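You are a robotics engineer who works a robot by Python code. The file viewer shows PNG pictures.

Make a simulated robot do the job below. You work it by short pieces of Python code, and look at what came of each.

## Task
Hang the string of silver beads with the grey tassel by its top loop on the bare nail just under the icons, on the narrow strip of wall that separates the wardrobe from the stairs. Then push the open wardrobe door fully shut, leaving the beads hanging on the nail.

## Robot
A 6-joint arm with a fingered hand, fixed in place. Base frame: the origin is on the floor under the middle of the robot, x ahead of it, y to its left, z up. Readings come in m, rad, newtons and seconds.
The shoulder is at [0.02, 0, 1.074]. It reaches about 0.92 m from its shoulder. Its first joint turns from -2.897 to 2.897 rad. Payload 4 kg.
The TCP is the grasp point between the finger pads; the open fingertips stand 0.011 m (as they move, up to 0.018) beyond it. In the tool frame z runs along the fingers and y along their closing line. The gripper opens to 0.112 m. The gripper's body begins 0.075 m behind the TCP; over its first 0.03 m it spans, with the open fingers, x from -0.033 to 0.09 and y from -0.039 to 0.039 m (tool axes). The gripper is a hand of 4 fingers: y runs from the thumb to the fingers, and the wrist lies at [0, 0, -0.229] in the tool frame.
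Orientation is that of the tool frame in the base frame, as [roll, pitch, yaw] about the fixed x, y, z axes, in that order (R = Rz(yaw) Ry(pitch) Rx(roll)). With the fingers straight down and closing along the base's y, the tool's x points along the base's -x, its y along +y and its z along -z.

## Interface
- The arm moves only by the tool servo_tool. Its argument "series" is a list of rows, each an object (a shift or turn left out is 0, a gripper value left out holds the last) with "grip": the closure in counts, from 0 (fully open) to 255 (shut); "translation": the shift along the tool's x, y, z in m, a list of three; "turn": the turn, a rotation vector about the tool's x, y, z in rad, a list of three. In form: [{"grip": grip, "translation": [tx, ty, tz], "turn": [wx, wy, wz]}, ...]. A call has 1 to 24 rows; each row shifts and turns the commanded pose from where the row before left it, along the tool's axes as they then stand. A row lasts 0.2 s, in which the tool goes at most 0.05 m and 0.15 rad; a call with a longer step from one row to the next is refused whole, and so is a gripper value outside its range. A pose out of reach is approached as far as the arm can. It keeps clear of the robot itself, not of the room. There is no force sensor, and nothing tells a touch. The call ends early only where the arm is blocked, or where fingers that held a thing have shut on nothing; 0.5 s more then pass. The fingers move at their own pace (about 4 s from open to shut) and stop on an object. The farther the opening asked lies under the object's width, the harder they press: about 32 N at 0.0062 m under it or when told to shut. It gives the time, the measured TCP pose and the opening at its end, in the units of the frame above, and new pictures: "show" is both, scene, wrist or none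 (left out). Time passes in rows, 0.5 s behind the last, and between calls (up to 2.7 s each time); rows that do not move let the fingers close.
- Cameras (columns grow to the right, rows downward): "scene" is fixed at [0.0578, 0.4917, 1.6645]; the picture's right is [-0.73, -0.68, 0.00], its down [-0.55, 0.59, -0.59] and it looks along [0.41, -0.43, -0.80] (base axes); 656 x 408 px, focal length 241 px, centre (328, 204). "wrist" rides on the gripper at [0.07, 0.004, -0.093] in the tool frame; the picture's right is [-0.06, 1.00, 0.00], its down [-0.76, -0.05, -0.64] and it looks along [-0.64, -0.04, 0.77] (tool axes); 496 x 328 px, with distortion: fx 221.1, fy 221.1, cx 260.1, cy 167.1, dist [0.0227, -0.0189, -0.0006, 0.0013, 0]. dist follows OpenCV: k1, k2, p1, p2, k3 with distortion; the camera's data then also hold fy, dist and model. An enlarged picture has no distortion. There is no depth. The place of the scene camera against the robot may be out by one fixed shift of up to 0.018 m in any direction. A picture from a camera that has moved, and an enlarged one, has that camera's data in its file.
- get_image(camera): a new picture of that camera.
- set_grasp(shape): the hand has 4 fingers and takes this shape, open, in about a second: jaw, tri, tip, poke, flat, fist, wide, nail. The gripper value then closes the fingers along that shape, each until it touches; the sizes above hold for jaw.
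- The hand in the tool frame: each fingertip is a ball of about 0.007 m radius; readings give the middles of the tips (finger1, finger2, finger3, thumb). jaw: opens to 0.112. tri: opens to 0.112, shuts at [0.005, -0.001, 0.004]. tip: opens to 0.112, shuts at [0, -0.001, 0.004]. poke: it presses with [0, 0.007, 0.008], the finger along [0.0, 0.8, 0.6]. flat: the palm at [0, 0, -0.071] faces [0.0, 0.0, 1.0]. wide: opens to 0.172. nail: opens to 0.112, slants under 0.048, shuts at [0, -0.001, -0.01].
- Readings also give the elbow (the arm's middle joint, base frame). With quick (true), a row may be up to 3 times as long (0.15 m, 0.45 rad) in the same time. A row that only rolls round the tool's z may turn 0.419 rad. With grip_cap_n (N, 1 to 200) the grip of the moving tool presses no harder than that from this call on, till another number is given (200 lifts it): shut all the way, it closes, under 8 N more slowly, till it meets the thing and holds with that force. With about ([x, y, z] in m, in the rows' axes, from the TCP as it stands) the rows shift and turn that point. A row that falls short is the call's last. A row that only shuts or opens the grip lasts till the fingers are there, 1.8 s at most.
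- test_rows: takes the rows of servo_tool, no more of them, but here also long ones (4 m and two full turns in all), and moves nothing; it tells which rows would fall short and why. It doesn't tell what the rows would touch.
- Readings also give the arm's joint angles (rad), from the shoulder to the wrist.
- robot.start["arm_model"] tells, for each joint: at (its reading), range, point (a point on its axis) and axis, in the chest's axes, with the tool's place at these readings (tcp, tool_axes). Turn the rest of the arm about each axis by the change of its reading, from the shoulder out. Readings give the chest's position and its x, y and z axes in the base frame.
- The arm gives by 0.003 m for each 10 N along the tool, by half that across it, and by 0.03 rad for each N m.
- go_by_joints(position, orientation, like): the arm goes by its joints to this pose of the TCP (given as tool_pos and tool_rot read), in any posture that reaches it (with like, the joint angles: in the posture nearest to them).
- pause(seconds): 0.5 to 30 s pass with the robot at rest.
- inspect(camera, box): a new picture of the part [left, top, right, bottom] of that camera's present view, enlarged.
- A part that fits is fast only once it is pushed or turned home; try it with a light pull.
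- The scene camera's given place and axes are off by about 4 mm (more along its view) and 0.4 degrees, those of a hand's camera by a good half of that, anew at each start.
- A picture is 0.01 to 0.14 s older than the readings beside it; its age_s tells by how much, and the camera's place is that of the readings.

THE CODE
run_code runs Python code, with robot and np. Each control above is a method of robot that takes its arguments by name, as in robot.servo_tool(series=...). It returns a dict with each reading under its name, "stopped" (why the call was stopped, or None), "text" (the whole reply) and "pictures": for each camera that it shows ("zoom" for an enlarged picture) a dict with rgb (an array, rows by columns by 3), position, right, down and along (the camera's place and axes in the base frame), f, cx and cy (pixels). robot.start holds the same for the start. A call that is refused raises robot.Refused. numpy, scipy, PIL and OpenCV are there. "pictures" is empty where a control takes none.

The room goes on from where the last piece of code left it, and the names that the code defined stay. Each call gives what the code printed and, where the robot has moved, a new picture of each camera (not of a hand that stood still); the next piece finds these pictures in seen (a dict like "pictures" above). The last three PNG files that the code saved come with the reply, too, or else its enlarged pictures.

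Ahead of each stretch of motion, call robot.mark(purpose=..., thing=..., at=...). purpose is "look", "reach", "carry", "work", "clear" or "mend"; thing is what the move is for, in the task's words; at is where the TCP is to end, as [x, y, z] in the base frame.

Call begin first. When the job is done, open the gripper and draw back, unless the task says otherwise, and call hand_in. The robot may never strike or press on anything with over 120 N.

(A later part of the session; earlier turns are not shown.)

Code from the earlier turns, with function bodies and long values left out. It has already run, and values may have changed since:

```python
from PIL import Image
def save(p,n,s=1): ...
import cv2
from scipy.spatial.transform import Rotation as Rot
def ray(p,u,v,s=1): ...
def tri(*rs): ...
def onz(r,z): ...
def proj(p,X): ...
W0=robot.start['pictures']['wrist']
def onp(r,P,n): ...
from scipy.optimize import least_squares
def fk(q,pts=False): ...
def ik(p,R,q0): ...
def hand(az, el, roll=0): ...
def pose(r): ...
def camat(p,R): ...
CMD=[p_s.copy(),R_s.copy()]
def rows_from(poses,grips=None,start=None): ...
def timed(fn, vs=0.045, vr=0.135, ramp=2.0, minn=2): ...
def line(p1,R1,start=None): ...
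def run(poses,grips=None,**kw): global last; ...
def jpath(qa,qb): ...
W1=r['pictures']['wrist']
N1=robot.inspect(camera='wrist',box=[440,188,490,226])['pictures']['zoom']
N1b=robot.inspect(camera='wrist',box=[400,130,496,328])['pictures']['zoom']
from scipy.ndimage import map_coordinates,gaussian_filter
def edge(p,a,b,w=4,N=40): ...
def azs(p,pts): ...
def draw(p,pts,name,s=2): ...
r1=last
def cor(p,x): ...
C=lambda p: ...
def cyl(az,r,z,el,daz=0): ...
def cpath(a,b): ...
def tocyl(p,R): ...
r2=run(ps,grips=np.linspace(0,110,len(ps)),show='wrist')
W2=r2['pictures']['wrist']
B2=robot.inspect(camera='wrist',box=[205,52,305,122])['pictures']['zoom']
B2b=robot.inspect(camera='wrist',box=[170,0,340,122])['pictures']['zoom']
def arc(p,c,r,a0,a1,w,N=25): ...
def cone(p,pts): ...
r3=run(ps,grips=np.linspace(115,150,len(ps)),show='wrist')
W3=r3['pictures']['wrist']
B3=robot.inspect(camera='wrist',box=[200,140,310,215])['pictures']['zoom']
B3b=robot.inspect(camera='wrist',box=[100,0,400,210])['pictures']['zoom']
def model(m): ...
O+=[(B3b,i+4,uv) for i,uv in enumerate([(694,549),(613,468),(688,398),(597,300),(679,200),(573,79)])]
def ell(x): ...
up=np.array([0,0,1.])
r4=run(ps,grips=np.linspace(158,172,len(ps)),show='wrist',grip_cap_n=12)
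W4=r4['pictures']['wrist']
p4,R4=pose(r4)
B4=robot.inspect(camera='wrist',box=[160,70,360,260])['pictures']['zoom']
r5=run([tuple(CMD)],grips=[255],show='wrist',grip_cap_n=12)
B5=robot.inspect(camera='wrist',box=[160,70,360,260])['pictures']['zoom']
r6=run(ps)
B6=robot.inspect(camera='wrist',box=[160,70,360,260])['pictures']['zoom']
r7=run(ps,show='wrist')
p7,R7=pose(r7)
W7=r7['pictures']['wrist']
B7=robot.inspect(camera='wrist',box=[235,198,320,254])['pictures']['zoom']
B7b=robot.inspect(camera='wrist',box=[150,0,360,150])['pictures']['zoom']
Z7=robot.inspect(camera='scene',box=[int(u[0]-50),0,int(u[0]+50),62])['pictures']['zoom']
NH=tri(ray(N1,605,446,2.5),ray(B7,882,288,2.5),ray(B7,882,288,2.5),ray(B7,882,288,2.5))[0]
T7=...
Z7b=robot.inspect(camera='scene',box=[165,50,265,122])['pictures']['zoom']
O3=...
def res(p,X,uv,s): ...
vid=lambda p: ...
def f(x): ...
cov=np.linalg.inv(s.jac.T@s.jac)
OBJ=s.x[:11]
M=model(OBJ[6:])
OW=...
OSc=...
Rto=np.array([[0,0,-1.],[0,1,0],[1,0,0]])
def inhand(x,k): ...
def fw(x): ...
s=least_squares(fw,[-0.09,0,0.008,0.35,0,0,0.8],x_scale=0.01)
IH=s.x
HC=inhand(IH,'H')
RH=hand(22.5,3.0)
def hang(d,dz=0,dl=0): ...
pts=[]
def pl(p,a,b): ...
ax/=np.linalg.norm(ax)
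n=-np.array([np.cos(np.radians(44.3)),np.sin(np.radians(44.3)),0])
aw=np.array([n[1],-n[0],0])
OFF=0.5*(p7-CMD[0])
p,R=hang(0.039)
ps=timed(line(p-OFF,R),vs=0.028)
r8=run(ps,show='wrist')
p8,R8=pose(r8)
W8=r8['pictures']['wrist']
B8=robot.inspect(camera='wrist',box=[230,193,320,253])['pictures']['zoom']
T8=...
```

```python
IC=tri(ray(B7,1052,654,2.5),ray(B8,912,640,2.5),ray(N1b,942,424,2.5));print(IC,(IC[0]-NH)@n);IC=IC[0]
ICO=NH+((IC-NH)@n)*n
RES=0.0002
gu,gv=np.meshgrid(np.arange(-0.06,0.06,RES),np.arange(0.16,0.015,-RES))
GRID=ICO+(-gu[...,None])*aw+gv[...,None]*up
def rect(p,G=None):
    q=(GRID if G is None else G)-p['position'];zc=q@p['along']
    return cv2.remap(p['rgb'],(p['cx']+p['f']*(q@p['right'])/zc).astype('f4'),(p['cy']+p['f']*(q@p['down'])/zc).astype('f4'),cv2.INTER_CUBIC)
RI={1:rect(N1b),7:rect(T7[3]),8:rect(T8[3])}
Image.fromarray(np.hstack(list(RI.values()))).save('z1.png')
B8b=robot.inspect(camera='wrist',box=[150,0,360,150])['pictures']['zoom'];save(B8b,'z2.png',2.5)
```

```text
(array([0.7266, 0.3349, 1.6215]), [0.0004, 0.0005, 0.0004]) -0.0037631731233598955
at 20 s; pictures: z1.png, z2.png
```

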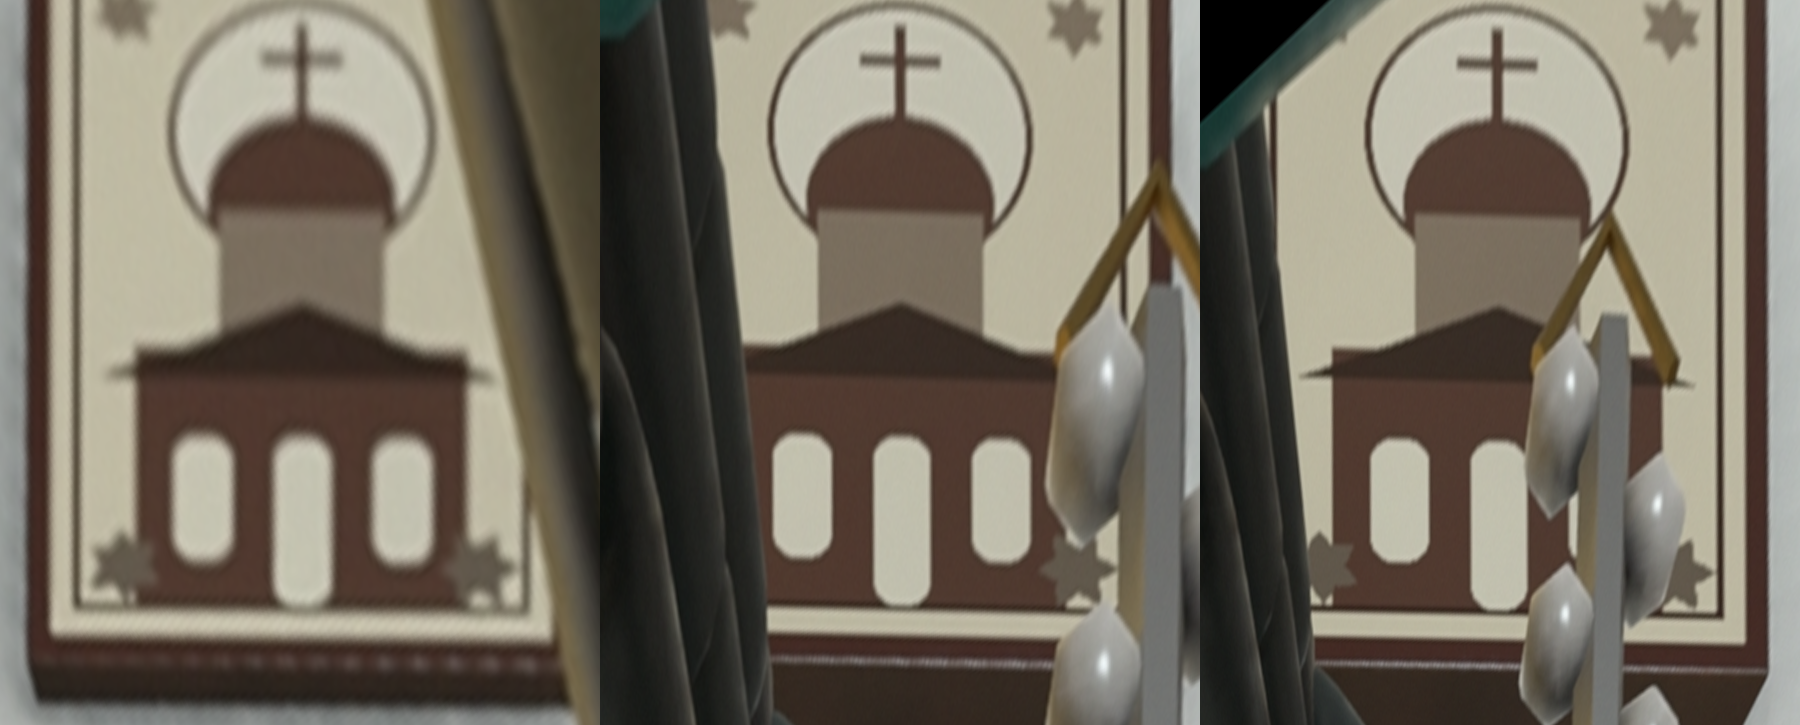

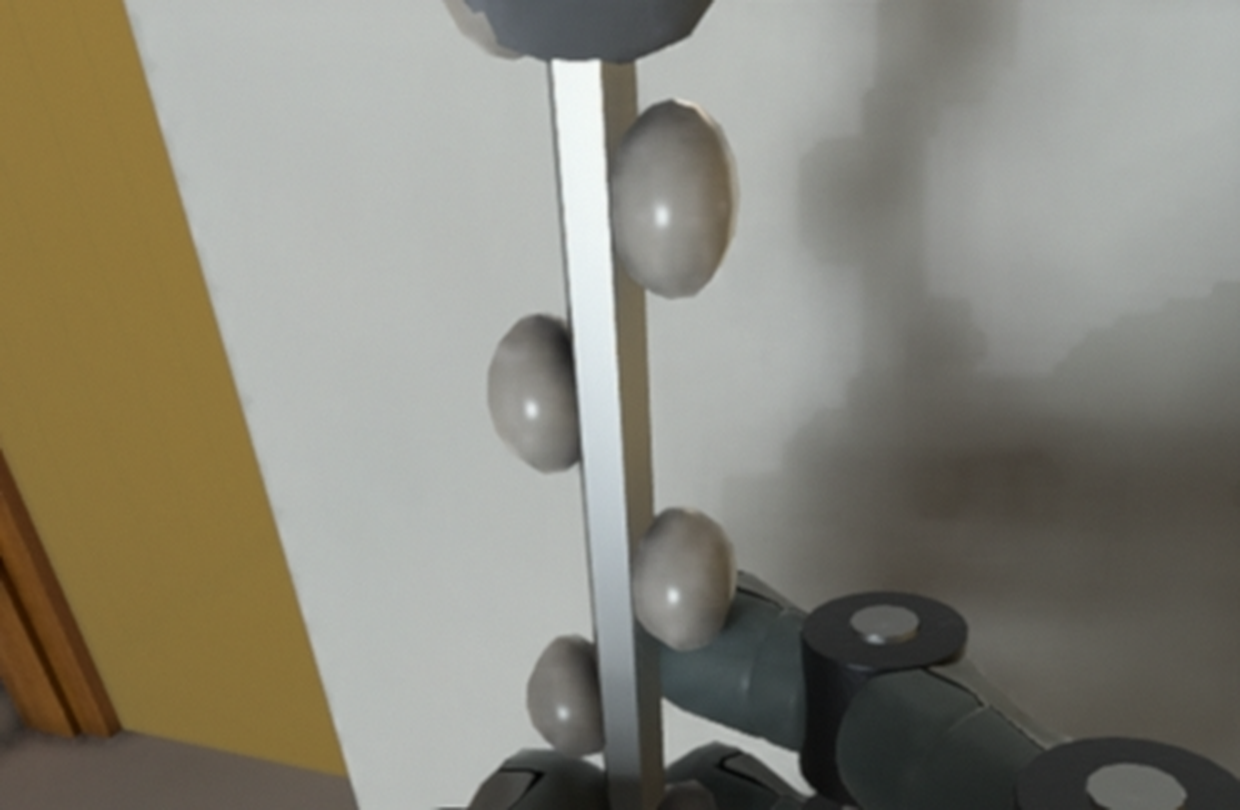

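```python
PAT={'cross':(297,62,45,40),'starR':(471,30,32,28),'domeL':(212,215,32,36),'domeR':(372,195,22,28),'roof':(298,312,30,26),'winL':(199,500,42,78),'winM':(288,590,30,40),'winMt':(285,450,25,28),'ringL':(185,75,30,45),'corner':(520,625,40,28),'eave':(130,365,36,26)}
def gray(a,s=1.2): return gaussian_filter(a.astype('f4').mean(2),s)
def match(ref,im,cx,cy,w,h,sr=16):
    ref=np.pad(ref,40,mode='edge');im=np.pad(im,40,mode='edge');cx+=40;cy+=40
    t=ref[cy-h:cy+h+1,cx-w:cx+w+1];a=im[cy-h-sr:cy+h+sr+1,cx-w-sr:cx+w+sr+1]
    c=cv2.matchTemplate(a,t,cv2.TM_CCOEFF_NORMED);y,x=np.unravel_index(np.argmax(c),c.shape)
    if min(x,y)==0 or max(x,y)==2*sr: return None,0
    sub=lambda a,b,c_:0.5*(a-c_)/(a-2*b+c_)
    return np.array([x+sub(*c[y,x-1:x+2])-sr,y+sub(*c[y-1:y+2,x])-sr]),float(c[y,x])
g2w=lambda x,y:ICO-(-0.06+x*RES)*aw+(0.16-y*RES)*up
def iconobs(p,thr=0.975):
    g=gray(rect(p));out=[]
    for k,(cx,cy,w,h) in PAT.items():
        d,sc=match(gray(RI[8]),g,cx,cy,w,h)
        if sc>thr: out.append((p,k,proj(p,g2w(cx+d[0],cy+d[1]))))
    return out
px=lambda uv,s:(np.array(uv)+.5)/s-.5
VO={1:iconobs(N1b,0.96)+[(N1,'nail',px((605.5,446),2.5))],7:iconobs(T7[3])+[(B7,'nail',px((882,288),2.5))],8:iconobs(T8[3])+[(B8,'nail',px((665.5,162),2.5))]}
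print({v:[o[1] for o in VO[v]] for v in VO})
def ba():
    vs=list(VO);keys=list(PAT)
    def unpack(x):
        pts={'nail':x[:3]}
        for i,k in enumerate(keys):
            X=g2w(*PAT[k][:2])+x[12+2*i]*aw+x[13+2*i]*up;pts[k]=X+n*(x[3]+x[4]*((X-ICO)@aw)+x[5]*(X[2]-1.65))
        D=x[12+2*len(keys):].reshape(-1,6);return pts,x[6:12],dict(zip(vs,D))
    def cam(p,m,d):
        A=np.c_[p['right'],p['down'],p['along']];return cor(p,np.r_[A@m[:3]+d[:3],A@m[3:]+d[3:]])
    def f(x):
        pts,m,D=unpack(x);o=[]
        for v in vs:
            for p,k,uv in VO[v]: o.append((proj(cam(p,m,D[v]),pts[k])-uv)/0.3)
            o.append(D[v]/np.r_[[.0004]*3,[.0017]*3]/(1.5 if v==1 else 1))
        return np.r_[np.concatenate(o),m/np.r_[[.0015]*3,[.003]*3],x[4:6]/0.02,x[12:12+2*len(keys)]/0.02]
    s=least_squares(f,np.r_[NH,np.zeros(9+2*len(keys)+6*len(vs))],x_scale=0.001);pts,m,D=unpack(s.x);cov=np.linalg.inv(s.jac.T@s.jac)
    def rel(x,v):   # nail head as the nominal camera of view v would place it
        pts,m,D=unpack(x);p=VO[v][0][0];c=cam(p,m,D[v]);q=pts['nail']-c['position']
        return p['position']+sum((q@c[k])*p[k] for k in('right','down','along'))
    v=vs[-1];J=np.array([(rel(s.x+1e-6*e,v)-rel(s.x,v))/1e-6 for e in np.eye(len(s.x))]).T
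    print('rms',np.std(s.fun).round(2),'nail',pts['nail'],'plane',s.x[3:6],'mount',m,'rel',rel(s.x,v),'sd',np.sqrt(np.diag(J@cov@J.T)))
    return rel(s.x,v)
NH8=ba()
def fithand(OW,p_,R_):
    def fw(x): return np.concatenate([res(p,p_+R_@inhand(x,k),uv,2.5) for p,k,uv in OW])
    s=least_squares(fw,IH,x_scale=0.01);print(s.x[:3],np.degrees(s.x[3:6]),s.x[6].round(3),np.std(s.fun).round(2));return s.x
OW8=[(B8,'R',(330,599)),(B8,'L',(605,707)),(B8,'apex',(473,786)),(B8,0,(552,612)),(B8,2,(545,326)),(B8,1,(358,412)),(B8b,10,(674,198)),(B8b,9,(547,393)),(B8b,8,(685,578)),(B8b,7,(576,695))]
IH8=fithand(OW8,p8,R8);H8=p8+R8@inhand(IH8,'H');print(inhand(IH8,'H'));d=H8-NH8;print('hole-nail: out',d@n,'left',d@aw,'up',d[2])
```

```text
{1: ['domeL', 'domeR', 'roof', 'winL', 'winM', 'winMt', 'eave', 'nail'], 7: ['cross', 'starR', 'domeL', 'domeR', 'roof', 'winL', 'winM', 'winMt', 'ringL', 'nail'], 8: ['cross', 'starR', 'domeL', 'domeR', 'roof', 'winL', 'winM', 'winMt', 'ringL', 'corner', 'eave', 'nail']}
rms 0.28 nail [0.7367 0.3182 1.5598] plane [ 0.0006  0.0112 -0.0056] mount [ 0.0001 -0.      0.0002  0.      0.0008 -0.0013] rel [0.7366 0.3182 1.5596] sd [0.0009 0.0004 0.0013]
[-0.0884 -0.003   0.0047] [24.4041  1.6138  1.184 ] 0.824 0.66
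[-0.094  -0.0031  0.0048]
hole-nail: out 0.041359755780386406 left 0.0010938002392555854 up 0.0015390582443397527
at 20 s; pictures: none, as the robot has not moved
```

```python
def res2(p,X,uv,s,k):
    u=proj(p,X)
    if not isinstance(k,str):
        zc=(X-p['position'])@p['along'];c=np.array([p['cx'],p['cy']]);u=c+(u-c)/(1-(0.006/zc)**2)
    return ((u+.5)*s-.5-np.array(uv))/(s*p['f'])*1000
def f(x):
    M=model(x[6:11]);R=Rot.from_euler('xyz',x[3:6]).as_matrix();D=x[11:].reshape(3,6)
    return np.r_[np.concatenate([res2(cor(p,D[vid(p)]),x[:3]+R@M[k],uv,s,k)/0.7 for p,k,uv,s in O3]),(D/np.r_[[.0004]*3,[.0015]*3]).ravel()]
s=least_squares(f,np.r_[OBJ,np.zeros(18)],x_scale=0.01);OBJ=s.x[:11];M=model(OBJ[6:]);M['H']=np.array([0,0,0.0056]);M['G']=M[6]*[1,0,1];Ro=Rot.from_euler('xyz',OBJ[3:6]).as_matrix()
print(OBJ[6:]*1000,np.std(s.fun))
c4=cor(B4,s.x[23:29])
def in4(k):
    q=OBJ[:3]+Ro@M[k]-c4['position'];return R4.T@(B4['position']+sum((q@c4[a])*B4[a] for a in('right','down','along'))-p4)
G4=in4('G');print('pre-grasp',G4,in4('H'))
def fithand(OW,p_,R_,sg=0.0005):
    def fw(x): return np.r_[np.concatenate([res2(p,p_+R_@inhand(x,k),uv,2.5,k)/0.7 for p,k,uv in OW]),(inhand(x,'G')[2]-G4[2])/sg]
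    s=least_squares(fw,IH,x_scale=0.01);print('G',inhand(s.x,'G'),'H',inhand(s.x,'H'),np.degrees(s.x[3:6]),s.x[6].round(3),np.std(s.fun).round(2));return s.x
fithand(OW,p7,R7,1);fithand(OW8,p8,R8,1)
IH7=fithand(OW,p7,R7);IH8=fithand(OW8,p8,R8)
for p,k,uv in OSc: print(k,res(C(p),p7+R7@inhand(IH7,k),uv,2).round(1))
H8=p8+R8@inhand(IH8,'H');d=H8-NH8;print('hole-nail: out',d@n,'left',d@aw,'up',d[2])
print(R4.T@(B4['position']-p4),R7.T@(B7['position']-p7),R8.T@(B8['position']-p8),R7.T@B7['along'],R8.T@B8['along'])
Z8=robot.inspect(camera='scene',box=[110,0,260,95])['pictures']['zoom'];draw(C(Z8),[p8+R8@inhand(IH8,k) for k in M],'z1.png',2)
```

```text
[13.6748  6.8938 10.6352 16.4408  8.0109] 0.8986023620327204
pre-grasp [-0.0012 -0.0008  0.0039] [-0.0967 -0.0005  0.0083]
G [-0.0001 -0.0019  0.0034] H [-0.0956 -0.0029  0.0084] [24.5499  3.0097  0.6188] 0.83 0.77
G [ 0.0015 -0.0011  0.0024] H [-0.0941 -0.0031  0.0049] [24.4305  1.4832  1.1797] 0.824 0.91
G [-0.0001 -0.0019  0.0035] H [-0.0957 -0.0029  0.0084] [24.5394  2.9708  0.6174] 0.831 0.81
G [ 0.0014 -0.0011  0.0026] H [-0.0942 -0.0031  0.0049] [24.4085  1.3819  1.1767] 0.826 1.08
apex [-7.2  1.9]
L [-7.3 -0.2]
R [-8.5 -1.1]
0 [-7.2 -0.3]
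2 [-7.5 -1.6]
4 [-7.7 -2.1]
10 [-8.1 -4.3]
hole-nail: out 0.04125185382276175 left 0.0010368365122912376 up 0.0017611965984898337
[ 0.0696  0.0053 -0.0939] [ 0.0703  0.0035 -0.0934] [ 0.0719  0.0044 -0.0939] [-0.6394 -0.0396  0.7679] [-0.6408 -0.0402  0.7667]
at 20 s; pictures: z1.png
```

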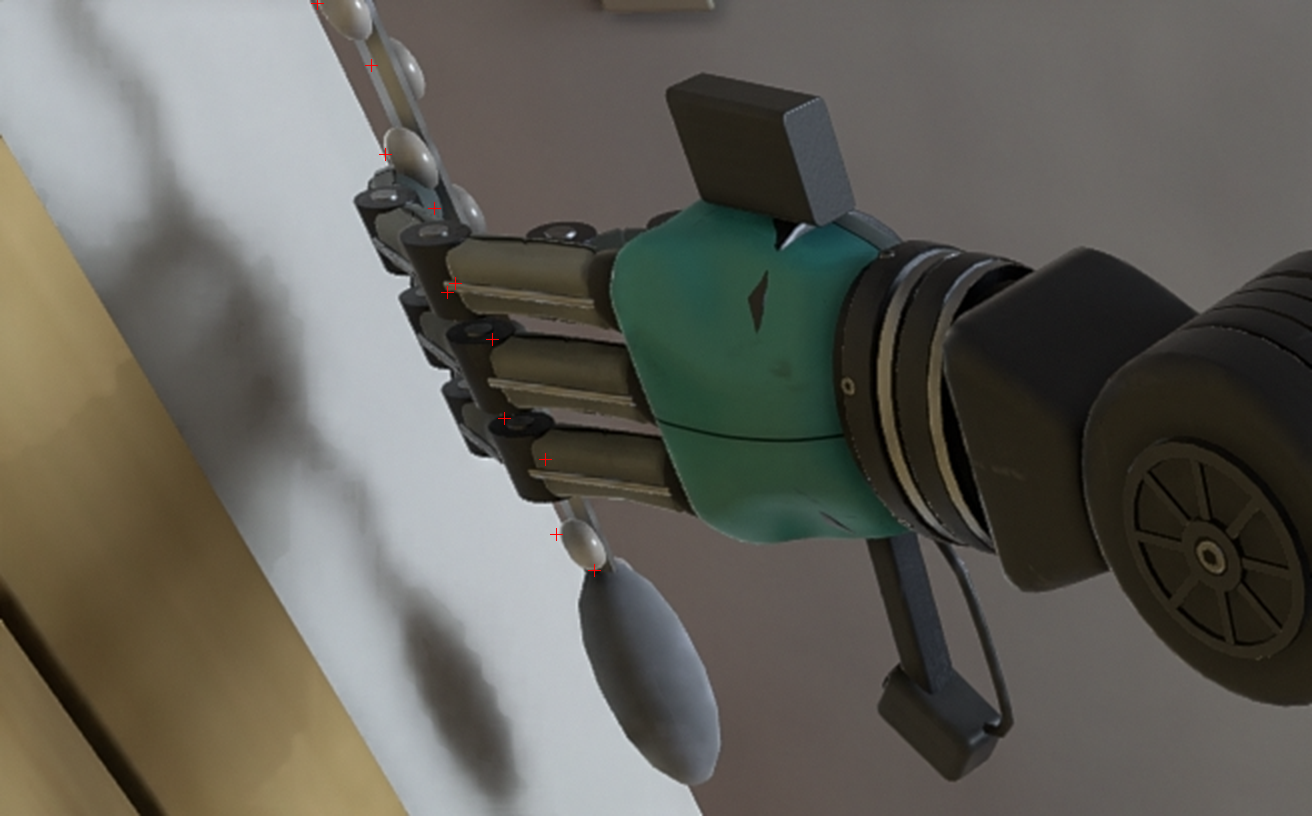

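```python
RS={0:(robot.start,W0),1:(r1,W1),2:(r2,W2),3:(r3,W3),4:(r4,W4),5:(r5,B5),6:(r6,B6),7:(r7,W7),8:(r8,W8)}
CM=lambda p:Rot.from_matrix(np.c_[p['right'],p['down'],p['along']])
mp=np.array([pose(r)[1].T@(w['position']-pose(r)[0]) for r,w in RS.values()]);print(mp.std(0));MP=mp.mean(0)
MR=Rot.concatenate([Rot.from_matrix(pose(r)[1].T)*CM(w) for r,w in RS.values()]);print((MR.mean().inv()*MR).as_rotvec().std(0));MR=MR.mean()
for k,(r,w) in RS.items():
    p,R=pose(r);pf,Rf=fk(r['joint angles']);print(k,mp[k],'fk-read',pf-p,Rot.from_matrix(R.T@Rf).as_rotvec())
for nm,p in dict(W7=W7,B7=B7,B7b=B7b,T7=T7[3],W8=W8,B8=B8,T8=T8[3],B8b=B8b,W1=W1,N1=N1,W2=W2,B2=B2,W3=W3,B3=B3).items(): print(nm,p['position'],p['along'])
B8c=robot.inspect(camera='wrist',box=[230,193,320,253]);print({k:v for k,v in B8c.items() if k!='pictures'});B8c=B8c['pictures']['zoom'];print(B8c['position'],B8c['along']);save(B8c,'z1.png',2.5)
```

```text
[0.001  0.0006 0.0005]
[0.0015 0.0011 0.0007]
0 [ 0.0702  0.0056 -0.0922] fk-read [0.0005 0.0001 0.0004] [ 0.0005 -0.0026  0.0012]
1 [ 0.0712  0.0046 -0.0935] fk-read [ 0.0018 -0.0005 -0.0011] [ 0.0012  0.0014 -0.0001]
2 [ 0.0714  0.0041 -0.0934] fk-read [ 0.0007  0.0004 -0.0002] [0.0001 0.0034 0.0004]
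3 [ 0.0707  0.0046 -0.0938] fk-read [ 0.0014 -0.0004  0.    ] [ 0.0028 -0.0014  0.001 ]
4 [ 0.0696  0.0053 -0.0939] fk-read [ 0.0011 -0.0003  0.0008] [ 0.0009 -0.0002 -0.0007]
5 [ 0.0698  0.0053 -0.0938] fk-read [ 0.0011 -0.0004  0.0006] [ 0.002  -0.0021 -0.0002]
6 [ 0.0686  0.0044 -0.093 ] fk-read [ 0.0016 -0.0014  0.0013] [0.0007 0.0008 0.0017]
7 [ 0.0703  0.0035 -0.0934] fk-read [ 0.002  -0.0004  0.0003] [ 0.0003 -0.0001 -0.0009]
8 [ 0.0719  0.0044 -0.0939] fk-read [ 0.0011 -0.0008 -0.0012] [-0.0009 -0.     -0.0009]
W7 [0.5922 0.225  1.3103] [0.6961 0.2375 0.6776]
B7 [0.5922 0.225  1.3103] [0.6961 0.2375 0.6776]
B7b [0.5922 0.225  1.3103] [0.6961 0.2375 0.6776]
T7 [0.5922 0.225  1.3103] [0.6961 0.2375 0.6776]
W8 [0.62   0.2627 1.3905] [0.6934 0.2415 0.6789]
B8 [0.62   0.2627 1.3905] [0.6934 0.2415 0.6789]
T8 [0.62   0.2627 1.3905] [0.6934 0.2415 0.6789]
B8b [0.62   0.2627 1.3905] [0.6934 0.2415 0.6789]
W1 [ 0.4612 -0.0085  1.2503] [ 0.8002 -0.0631  0.5963]
N1 [ 0.4612 -0.0085  1.2503] [ 0.8002 -0.0631  0.5963]
W2 [ 0.2048 -0.3935  0.921 ] [ 0.3058 -0.7799  0.5461]
B2 [ 0.2048 -0.3935  0.921 ] [ 0.3058 -0.7799  0.5461]
W3 [ 0.2281 -0.4562  0.8288] [ 0.2778 -0.7232  0.6324]
B3 [ 0.2281 -0.4562  0.8288] [ 0.2778 -0.7232  0.6324]
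{'stopped': None, 'text': '5.41 times; it has an f, cx and cy of its own', '5.41 times; it has an f, cx and cy of its own': ''}
[0.62   0.2627 1.3905] [0.6934 0.2415 0.6789]
at 20 s; pictures: z1.png
```

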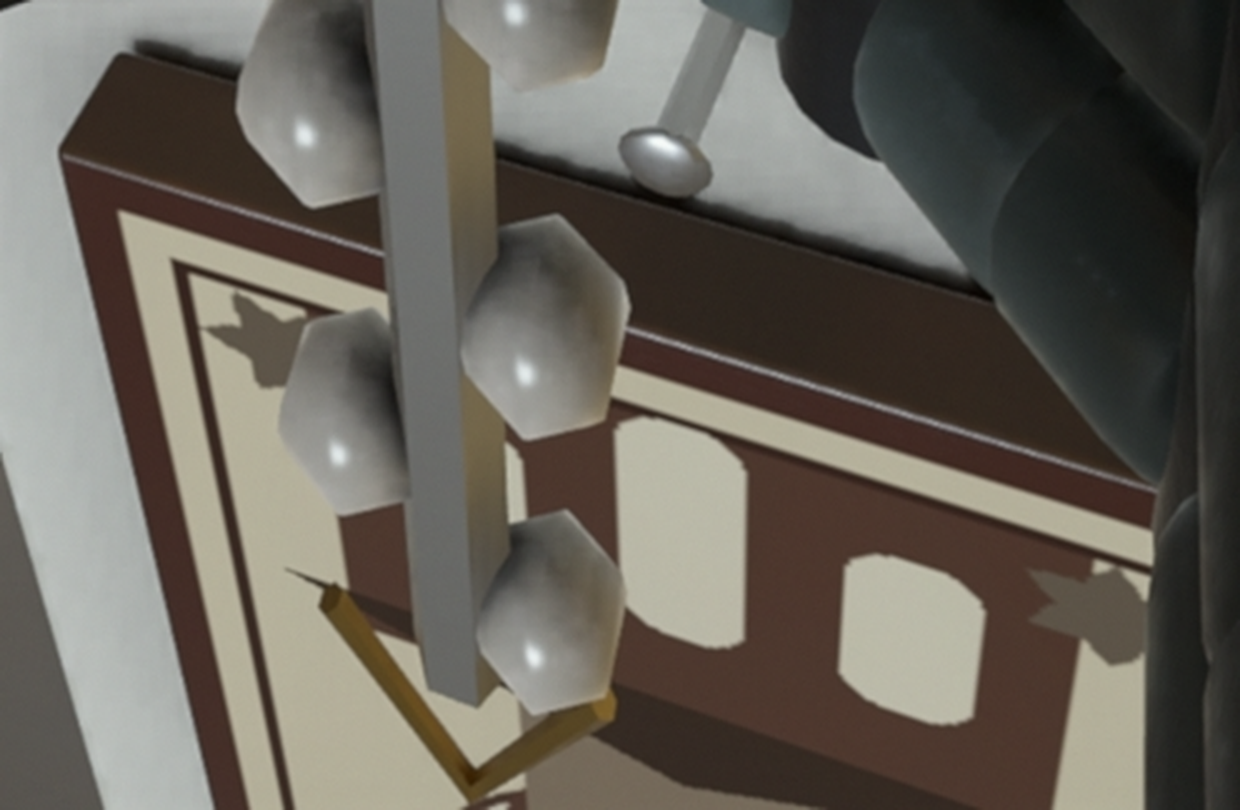

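```python
def tp(w):
    R=(CM(w)*MR.inv()).as_matrix();return w['position']-R@MP,R
def ba(sp=0.0003,sr=0.0008):
    vs=list(VO);keys=list(PAT)
    def unpack(x):
        pts={'nail':x[:3]}
        for i,k in enumerate(keys):
            X=g2w(*PAT[k][:2])+x[12+2*i]*aw+x[13+2*i]*up;pts[k]=X+n*(x[3]+x[4]*((X-ICO)@aw)+x[5]*(X[2]-1.65))
        D=x[12+2*len(keys):].reshape(-1,6);return pts,x[6:12],dict(zip(vs,D))
    def cam(p,m,d):
        A=np.c_[p['right'],p['down'],p['along']];return cor(p,np.r_[A@m[:3]+d[:3],A@m[3:]+d[3:]])
    def f(x):
        pts,m,D=unpack(x);o=[]
        for v in vs:
            for p,k,uv in VO[v]: o.append((proj(cam(p,m,D[v]),pts[k])-uv)/0.25)
            o.append(D[v]/np.r_[[sp]*3,[sr]*3]/(1.5 if v==1 else 1))
        return np.r_[np.concatenate(o),m/np.r_[[.0015]*3,[.003]*3],x[4:6]/0.02,x[12:12+2*len(keys)]/0.02]
    s=least_squares(f,np.r_[NH,np.zeros(9+2*len(keys)+6*len(vs))],x_scale=0.001);pts,m,D=unpack(s.x);cov=np.linalg.inv(s.jac.T@s.jac)
    def rel(x,v):
        pts,m,D=unpack(x);p=VO[v][0][0];c=cam(p,m,D[v]);q=pts['nail']-c['position']
        return p['position']+sum((q@c[k])*p[k] for k in('right','down','along'))
    v=vs[-1];J=np.array([(rel(s.x+1e-6*e,v)-rel(s.x,v))/1e-6 for e in np.eye(len(s.x))]).T
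    print('rms',np.std(s.fun).round(2),'nail',pts['nail'],'plane',s.x[3:6],'mount',m,'rel',rel(s.x,v),'sd',np.sqrt(np.diag(J@cov@J.T)))
    return rel(s.x,v)
def f(x):
    M=model(x[6:11]);R=Rot.from_euler('xyz',x[3:6]).as_matrix();D=x[11:].reshape(3,6)
    return np.r_[np.concatenate([res2(cor(p,D[vid(p)]),x[:3]+R@M[k],uv,s,k)/0.7 for p,k,uv,s in O3]),(D/np.r_[[.0003]*3,[.0008]*3]).ravel()]
s=least_squares(f,np.r_[OBJ,np.zeros(18)],x_scale=0.01);OBJ=s.x[:11];M=model(OBJ[6:]);M['H']=np.array([0,0,0.0056]);M['G']=M[6]*[1,0,1];Ro=Rot.from_euler('xyz',OBJ[3:6]).as_matrix()
print(OBJ[6:]*1000,np.std(s.fun));c4=cor(B4,s.x[23:29]);p4,R4=tp(B4);G4=in4('G');print('pre-grasp',G4,in4('H'))
ba(0.0001,0.0002);NH8=ba();p8,R8=tp(W8);IH8=fithand(OW8,p8,R8)
H8=p8+R8@inhand(IH8,'H');d=H8-NH8;print('hole-nail: out',d@n,'left',d@aw,'up',d[2]);print(p8-CMD[0],Rot.from_matrix(CMD[1].T@R8).as_rotvec())
# nail length and icon's lower edge
bs=tri(ray(N1,655,335,2.5),(onp(ray(N1,605.5,446,2.5),NH8,n),n));print('nail base',bs,(NH8-bs[0])@n)
print('icon lower edge',onp(ray(B8,850,398,2.5),ICO,n)-NH8)
```

```text
[13.6899  6.9018 10.6459 16.4557  8.0118] 0.9319648188783992
pre-grasp [-0.0005 -0.0016  0.0045] [-0.0961 -0.0013  0.0089]
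rms 0.45 nail [0.736  0.3186 1.5588] plane [ 0.0003  0.0135 -0.0088] mount [-0.0003 -0.0002  0.0004  0.0001  0.005  -0.0022] rel [0.7359 0.3178 1.5587] sd [0.0005 0.0003 0.0008]
rms 0.36 nail [0.7362 0.3182 1.5595] plane [ 0.0008  0.0122 -0.0062] mount [ 0.0001  0.      0.0002 -0.0005  0.0018 -0.0019] rel [0.7363 0.318  1.5593] sd [0.0007 0.0003 0.001 ]
G [-0.0001 -0.001   0.0032] H [-0.0958 -0.003   0.0056] [24.3711  1.3974  1.2315] 0.826 1.08
hole-nail: out 0.04089054518481805 left 0.0009014192113863041 up 0.0023139170726649283
[-0.0023  0.0018 -0.0001] [ 0.0021  0.0012 -0.001 ]
nail base (array([0.749 , 0.3293, 1.5609]), [0.0001, 0.0001]) 0.016928984829165095
icon lower edge [-0.0056  0.0126  0.0296]
at 20 s; pictures: none, as the robot has not moved
```

```python
NH=NH8.copy();WALL=NH-0.017*n
def objR(x): return Rto@Rot.from_euler('zyx',x[3:6]).as_matrix()
def handfor(x,lean,dyaw):
    Rw=Rot.from_rotvec(aw*np.radians(lean)).as_matrix()@Rot.from_euler('z',44.3+dyaw,degrees=True).as_matrix()
    return Rw@objR(x).T
for lean in (2,3,4,5):
  for dyaw in (2,5,8):
    R=handfor(IH8,lean,dyaw);p=NH-0.007*n-R@inhand(IH8,'H');q,e=ik(p,R,r8['joint angles'])
    cl=[((p+R@np.array(t)-WALL)@n-0.007).round(4) for t in([-0.019,0.006,0.004],[-0.019,0.016,0.004])]
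    print(lean,dyaw,tocyl(p,R).round(2),q,round(e,4),cl)
R=handfor(IH8,4,4);print(robot.test_rows(series=rows_from([(NH+d*n-R@inhand(IH8,'H'),R) for d in(0.014,0,-0.007,-0.01,-0.013)],start=(p8,R8)))['text'])
```

```text
2 2 [24.17  0.78  1.46 -0.45 -2.23] [-0.447   0.6768  0.      0.6398  0.0664  0.2616 -1.6223] 0.0 [np.float64(0.0026), np.float64(-0.0012)]
2 5 [24.15  0.78  1.46 -0.49  0.78] [-0.4126  0.6748  0.      0.6433 -0.0235  0.2612 -1.5981] 0.0 [np.float64(0.0029), np.float64(-0.0004)]
2 8 [24.14  0.78  1.46 -0.52  3.79] [-0.3781  0.6814  0.      0.6294 -0.1135  0.2676 -1.5731] 0.0 [np.float64(0.0033), np.float64(0.0005)]
3 2 [24.12  0.78  1.46 -1.38 -2.19] [-0.446   0.6769  0.      0.6261  0.066   0.2914 -1.6297] 0.0 [np.float64(0.0039), np.float64(0.0001)]
3 5 [24.11  0.78  1.46 -1.43  0.82] [-0.4113  0.6751  0.      0.6288 -0.0248  0.2918 -1.6032] 0.0 [np.float64(0.0043), np.float64(0.001)]
3 8 [24.1   0.78  1.46 -1.48  3.83] [-0.3767  0.6824  0.      0.6134 -0.1159  0.2992 -1.5757] 0.0 [np.float64(0.0046), np.float64(0.0018)]
4 2 [24.08  0.78  1.46 -2.3  -2.16] [-0.4451  0.6778  0.      0.6105  0.0659  0.3221 -1.6373] 0.0 [np.float64(0.0053), np.float64(0.0015)]
4 5 [24.07  0.78  1.46 -2.38  0.85] [-0.4102  0.6764  0.      0.6124 -0.0261  0.3235 -1.6082] 0.0 [np.float64(0.0056), np.float64(0.0023)]
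4 8 [24.06  0.78  1.46 -2.44  3.86] [-0.3753  0.6843  0.      0.5952 -0.1184  0.332  -1.5781] 0.0 [np.float64(0.006), np.float64(0.0032)]
5 2 [24.04  0.78  1.46 -3.23 -2.14] [-0.4443  0.6797  0.      0.5928  0.066   0.354  -1.645 ] 0.0 [np.float64(0.0066), np.float64(0.0028)]
5 5 [24.03  0.78  1.46 -3.32  0.87] [-0.4091  0.6786  0.      0.5939 -0.0272  0.3562 -1.6133] 0.0 [np.float64(0.007), np.float64(0.0037)]
5 8 [24.01  0.78  1.46 -3.4   3.89] [-0.3739  0.6874  0.      0.5746 -0.121   0.3661 -1.5802] 0.0 [np.float64(0.0073), np.float64(0.0045)]
every row is in reach
fingertips at the last pose, as now bent (base frame): [[0.74, 0.328, 1.445], [0.74, 0.329, 1.464], [0.741, 0.33, 1.483], [0.745, 0.314, 1.465]]
at 20 s; pictures: scene, wrist
```

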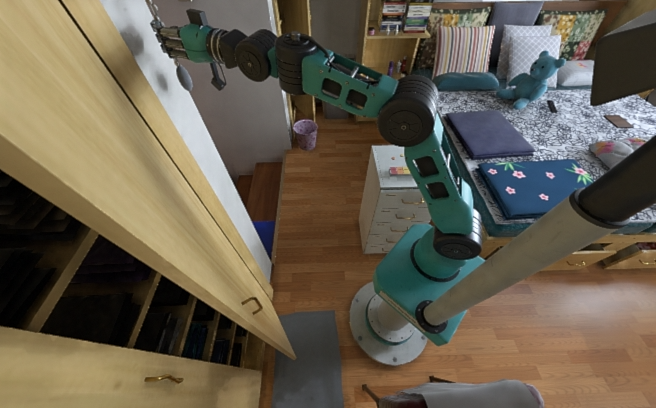

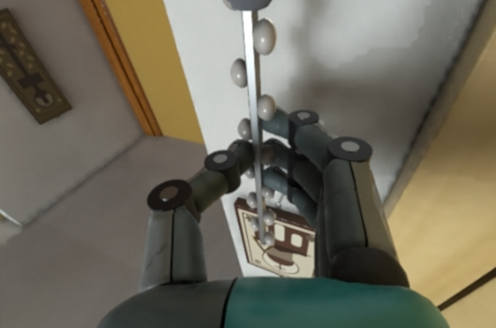

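```python
CMD[:]=[p8.copy(),R8.copy()]
RH=handfor(IH8,4.5,4);HC=inhand(IH8,'H')
p,R=hang(0.014);ps=timed(line(p,R),vs=0.01,vr=0.04)
robot.mark(purpose='carry',thing='string of silver beads',at=p.tolist())
r9=run(ps,show='wrist');W9=r9['pictures']['wrist'];p9,R9=tp(W9);print(p9-p,Rot.from_matrix(R.T@R9).as_rotvec())
def looks():
    return [robot.inspect(camera='wrist',box=b)['pictures']['zoom'] for b in([230,203,320,263],[150,0,360,150],[215,205,325,285])]
B9,B9b,T9=looks();draw(B9,[NH],'z1.png',2.5);save(B9b,'z2.png',2.5);Image.fromarray(np.hstack([RI[8],rect(T9)])).save('z3.png')
```

```text
t 21.7 pos [0.7192 0.3032 1.4656] err [0.0016 0.0006 0.0018] [-0.0003 -0.0048 -0.0024] gap 0.0045 q [-0.403, 0.583, 0.0, 0.785, -0.016, 0.248, -1.62] None
[0.0014 0.0005 0.0007] [-0.0004 -0.0044 -0.0007]
at 22 s; pictures: scene, wrist, z1.png, z2.png, z3.png
```

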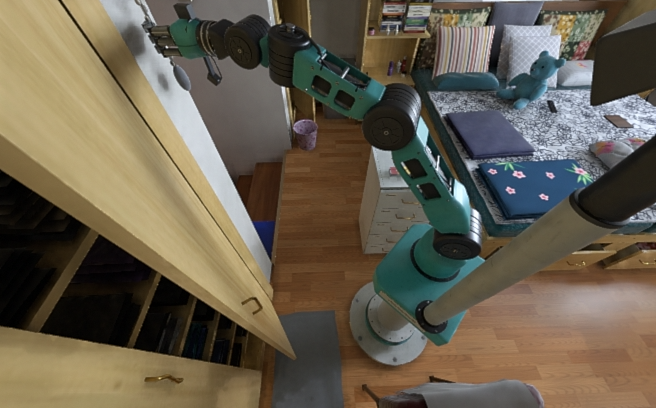

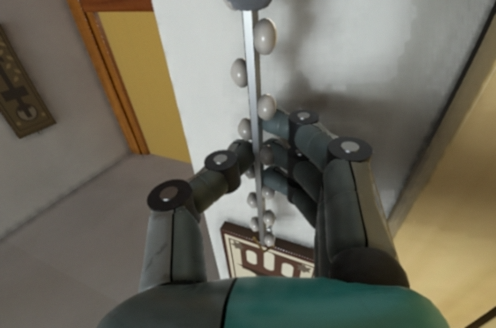

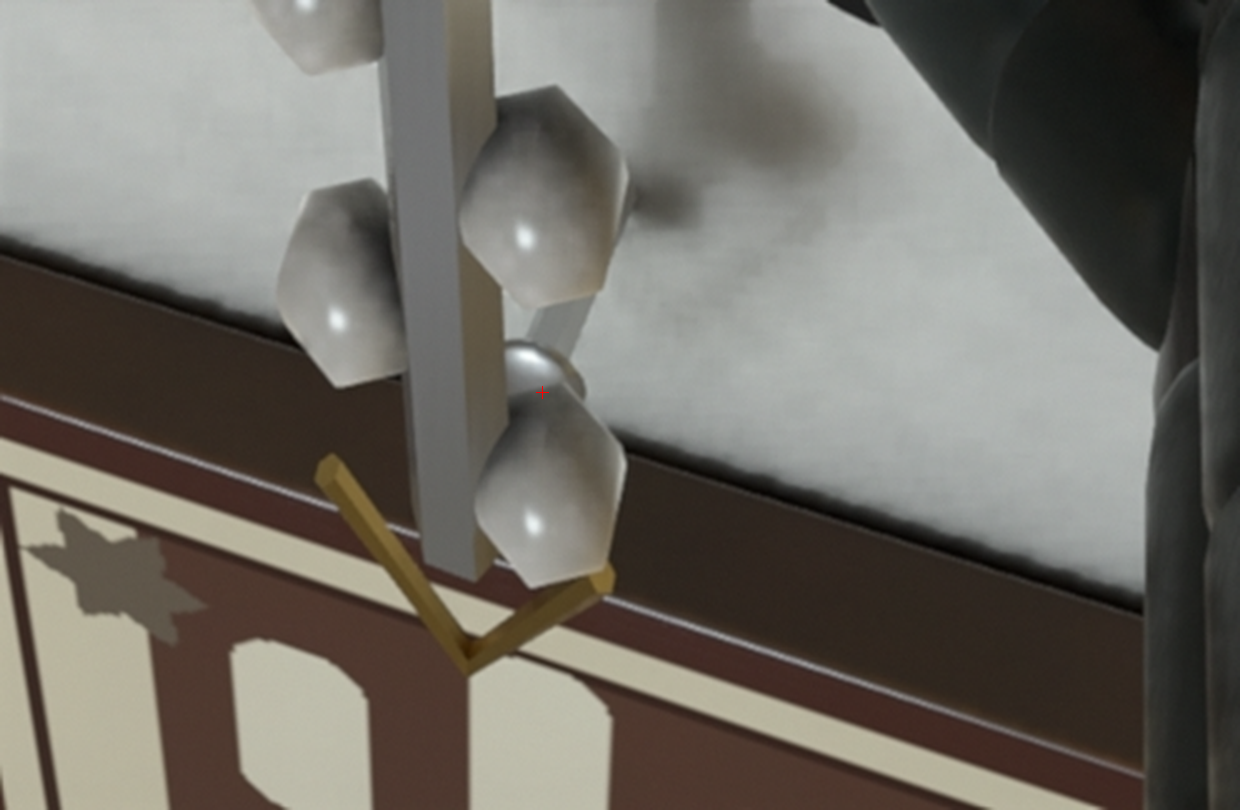

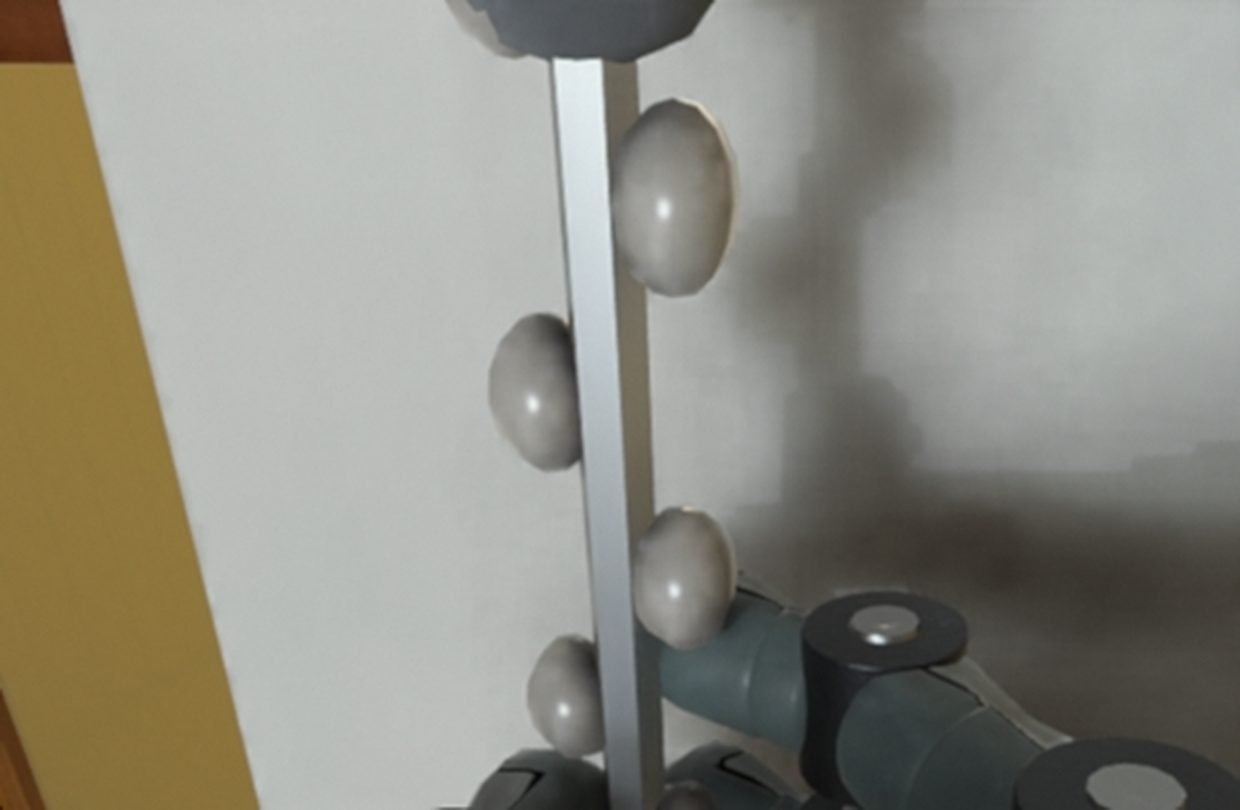

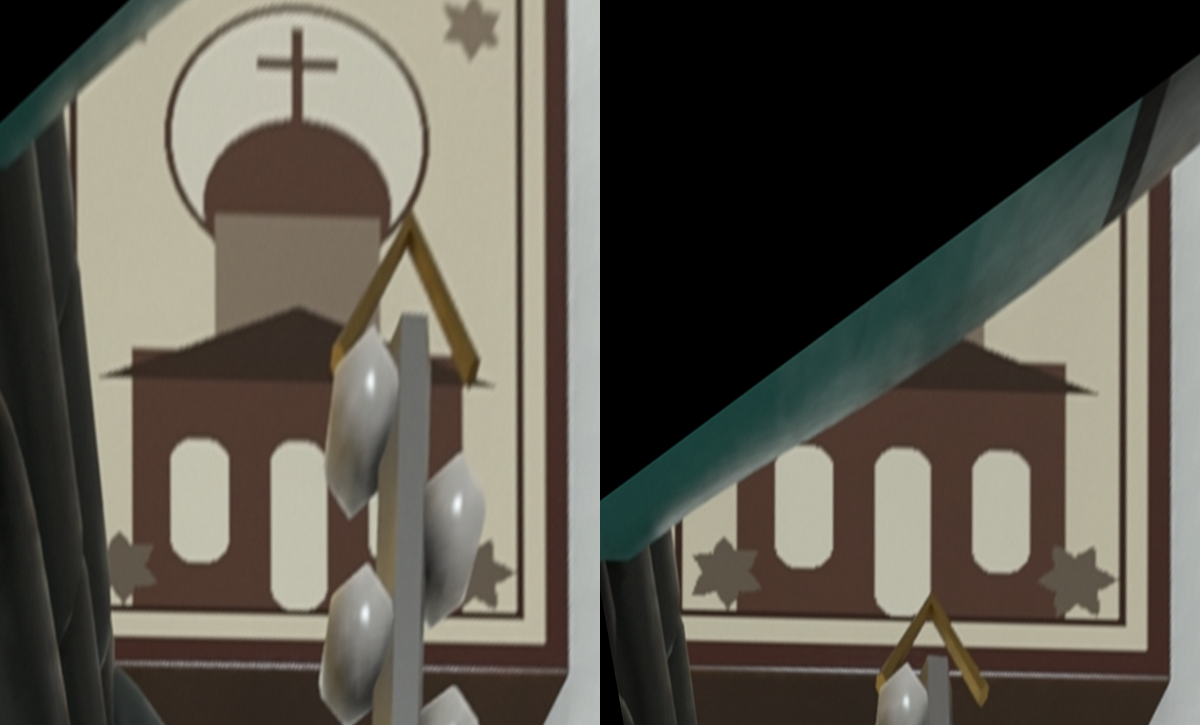

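```python
print(W9['position'],B9['position'],W9['along'],B9['along'])
def G8(p): return cv2.cvtColor(p['rgb'],cv2.COLOR_RGB2GRAY)
def norm(g):
    g=g.astype('f4');m=gaussian_filter(g,6);s=np.sqrt(gaussian_filter((g-m)**2,6))+4;return np.clip(128+45*(g-m)/s,0,255).astype('u1')
def track(pa,pb,pts,depth):
    g=np.array([proj(pb,ray(pa,*u)[0]+depth*ray(pa,*u)[1]) for u in pts],'f4');a,b=norm(G8(pa)),norm(G8(pb))
    kw=dict(winSize=(13,13),maxLevel=1,flags=cv2.OPTFLOW_USE_INITIAL_FLOW,criteria=(3,50,0.001))
    q,st,_=cv2.calcOpticalFlowPyrLK(a,b,pts.astype('f4'),g.copy(),**kw);bk,st2,_=cv2.calcOpticalFlowPyrLK(b,a,q,pts.astype('f4').copy(),**kw)
    ncc=np.array([cv2.matchTemplate(cv2.getRectSubPix(a,(13,13),tuple(map(float,u))),cv2.getRectSubPix(b,(13,13),tuple(map(float,v))),cv2.TM_CCOEFF_NORMED)[0,0] if 7<v[0]<488 and 7<v[1]<320 else 0 for u,v in zip(pts,q)])
    return q,(np.linalg.norm(bk-pts,axis=1)<0.15)&(ncc>0.92)
mask=np.zeros((328,496),'u1');mask[8:135,8:215]=255;mask[8:95,290:488]=255;mask[8:200,8:110]=255;mask[8:275,445:488]=255
pts=cv2.goodFeaturesToTrack(G8(W3),160,0.01,7,mask=mask)[:,0]
q2,k2=track(W3,W2,pts,2.2);q4,k4=track(W3,W4,pts,2.2);k=k2&k4;print(k.sum())
FAR=[(W2,q2[k]),(W3,pts[k]),(W4,q4[k])]
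def nrm(p,uv):
    return np.array([[d@p['right'],d@p['down']]/(d@p['along']) for d in [ray(p,*u)[1] for u in uv]])
FN=[nrm(p,uv) for p,uv in FAR]
def farres(cams,FN):
    Ds=[];A=0;b=0
    for c,x in zip(cams,FN):
        d=c['along']+x[:,:1]*c['right']+x[:,1:]*c['down'];d/=np.linalg.norm(d,axis=1)[:,None];Ds.append(d)
    # inverse depth along the middle view's ray
    d0=Ds[1];num=0;den=0;E=[]
    for i in (0,2):
        t=cams[1]['position']-cams[i]['position'];a=np.cross(Ds[i],d0);b=np.cross(Ds[i],t);num=num+(a*b).sum(1);den=den+(b*b).sum(1);E.append((a,b))
    rho=-num/den
    return np.concatenate([(a+rho[:,None]*b).ravel() for a,b in E]),rho
def f(x):
    D=x.reshape(3,6);return np.r_[farres([cor(p,d) for (p,_),d in zip(FAR,D)],FN)[0]/0.0006,(D/np.r_[[.0007]*3,[.004]*3]).ravel()]
s=least_squares(f,np.zeros(18),x_scale=0.001,loss='soft_l1');print(s.x.reshape(3,6)*1000,np.std(s.fun),np.std(f(np.zeros(18))))
print('rot in tool axes',(s.x.reshape(3,6)[:,3:]@R4)*1000)
Z9=robot.inspect(camera='scene',box=[130,0,230,62])['pictures']['zoom'];save(Z9,'z1.png',2)
Z9b=robot.inspect(camera='scene',box=[140,35,240,97])['pictures']['zoom'];save(Z9b,'z2.png',2)
```

```text
[0.6303 0.265  1.3982] [0.6303 0.265  1.3982] [0.7303 0.3139 0.6067] [0.7303 0.3139 0.6067]
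58
[[-0.3008  0.3911 -0.4036 -0.8302 -0.4915  0.3192]
 [ 0.6499  0.137  -0.0268  1.6553  1.1544  0.5495]
 [-0.2086 -0.6489  0.4464  2.1952  0.5156 -0.7589]] 0.7197434987772708 1.2775746247807576
rot in tool axes [[-0.316  -0.9576  0.1261]
 [-0.5621  1.9835 -0.3528]
 [ 0.7844  2.2127  0.3859]]
at 22 s; pictures: z1.png, z2.png
```

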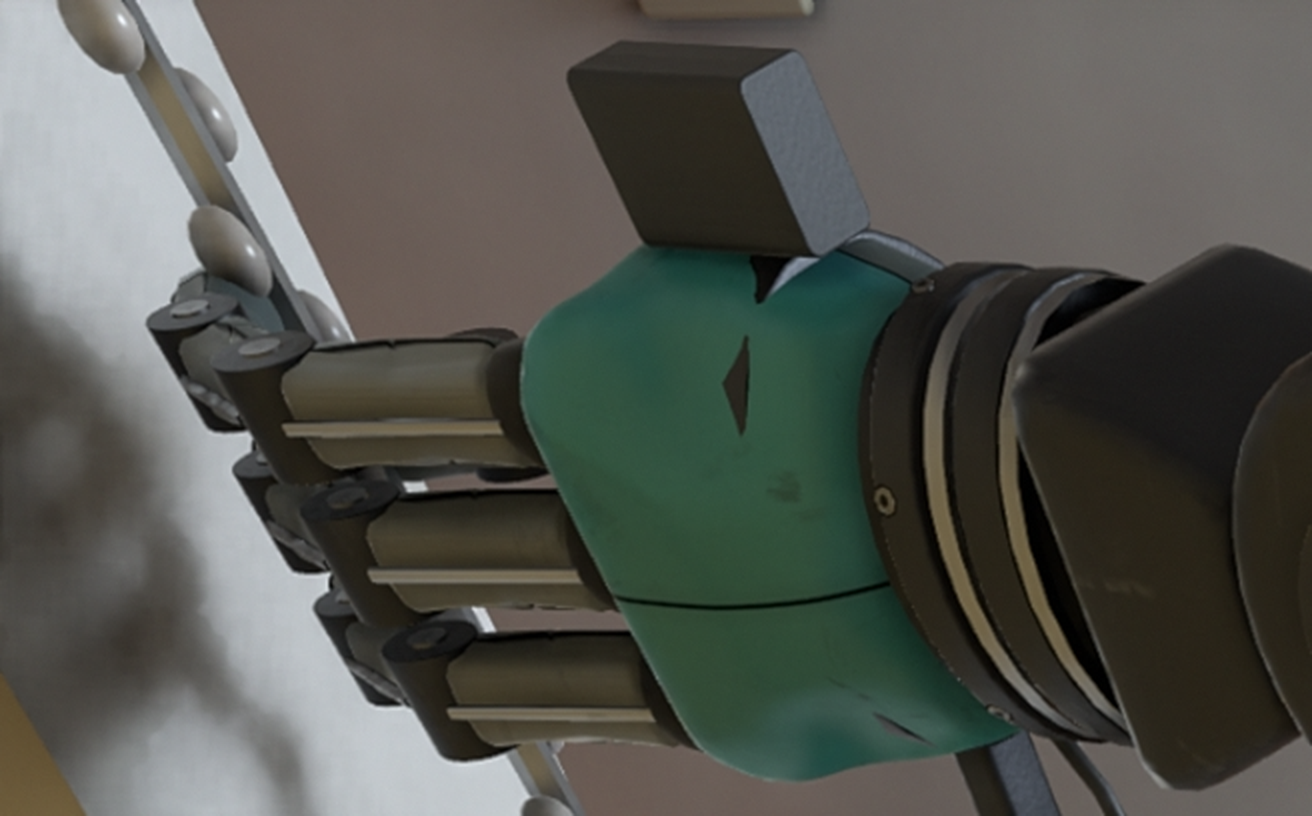

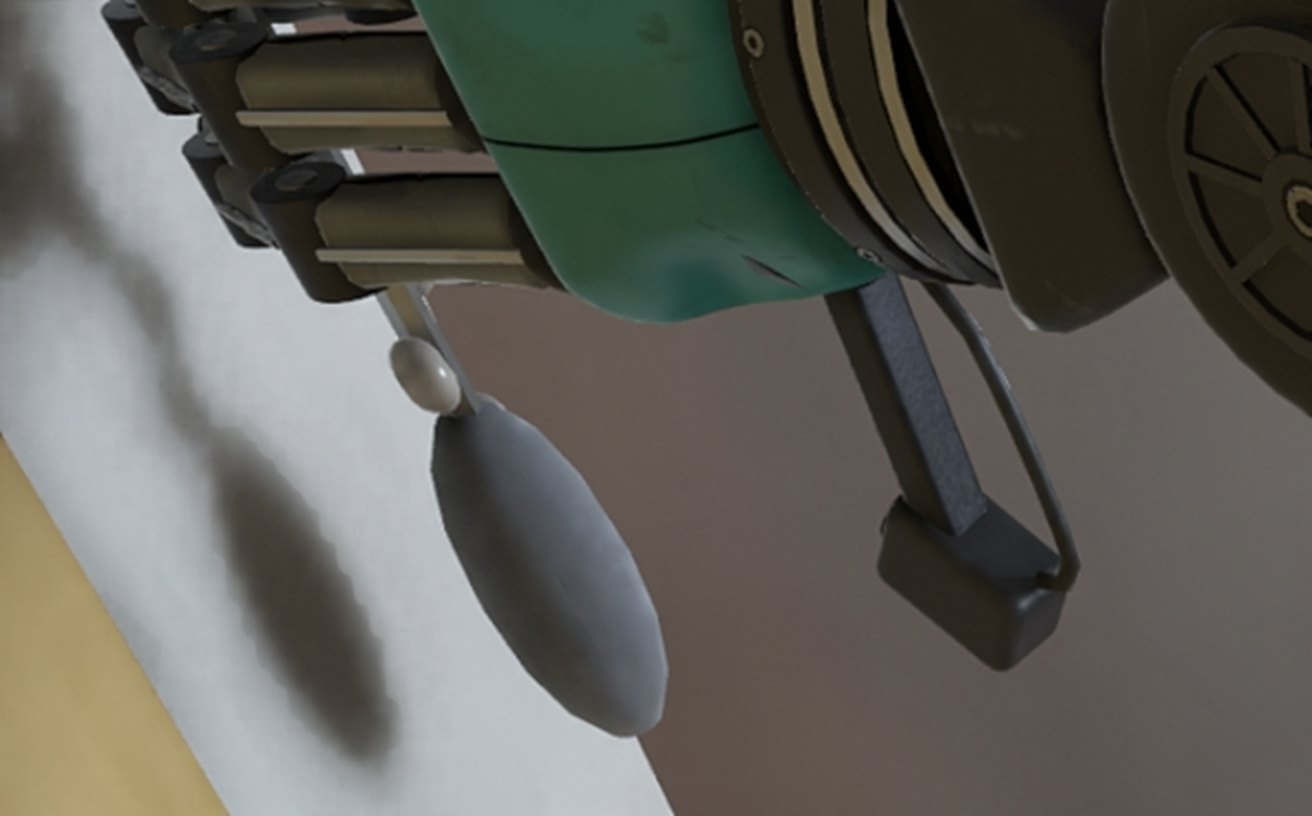

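```python
def warp_to(src,dst):
    H_,W_=dst['rgb'].shape[:2];u,v=np.meshgrid(np.arange(W_),np.arange(H_));x=(u-dst['cx'])/dst['f'];y=(v-dst['cy'])/dst['f']
    if 'dist' in src:
        k1,k2,p1_,p2_,_=src['dist'];r2_=x*x+y*y;g=1+k1*r2_+k2*r2_**2;x,y=x*g+2*p1_*x*y+p2_*(r2_+2*x*x),y*g+p1_*(r2_+2*y*y)+2*p2_*x*y
    return cv2.remap(src['rgb'],(src['cx']+src['f']*x).astype('f4'),(src['cy']+src['f']*y).astype('f4'),cv2.INTER_CUBIC)
Bw=robot.inspect(camera='wrist',box=[130,120,420,320])['pictures']['zoom']
for a,b in((W9,B9),(Bw,B9),(W9,B9b),(seen['scene'],Z9)):
    sg=b['f']/a['f'];w=np.eye(2,3,dtype='f4');cc,w=cv2.findTransformECC(gray(b['rgb'],sg),gray(warp_to(a,b),sg*.6),w,cv2.MOTION_TRANSLATION,(3,100,1e-6));print(round(sg,2),w[:,2],'edge convention would give',-(sg-1)/2)
T9f=[robot.inspect(camera='wrist',box=b)['pictures']['zoom'] for b in ([0,30,100,145],[60,0,220,165],[0,170,110,270],[360,0,496,320])]
Image.fromarray(np.vstack([np.hstack([t['rgb'] for t in T9f[:2]]),np.hstack([t['rgb'] for t in T9f[2:]])])).resize((1984,1296),Image.LANCZOS).save('z2.png')
```

```text
5.42 [-1.9741 -1.325 ] edge convention would give -2.2107643600180915
3.34 [-1.0178 -1.6162] edge convention would give -1.1681046479265238
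2.18 [-0.7328  0.1849] edge convention would give -0.5875169606512889
6.56 [-2.2953 -3.038 ] edge convention would give -2.779925187032419
at 22 s; pictures: z2.png
```

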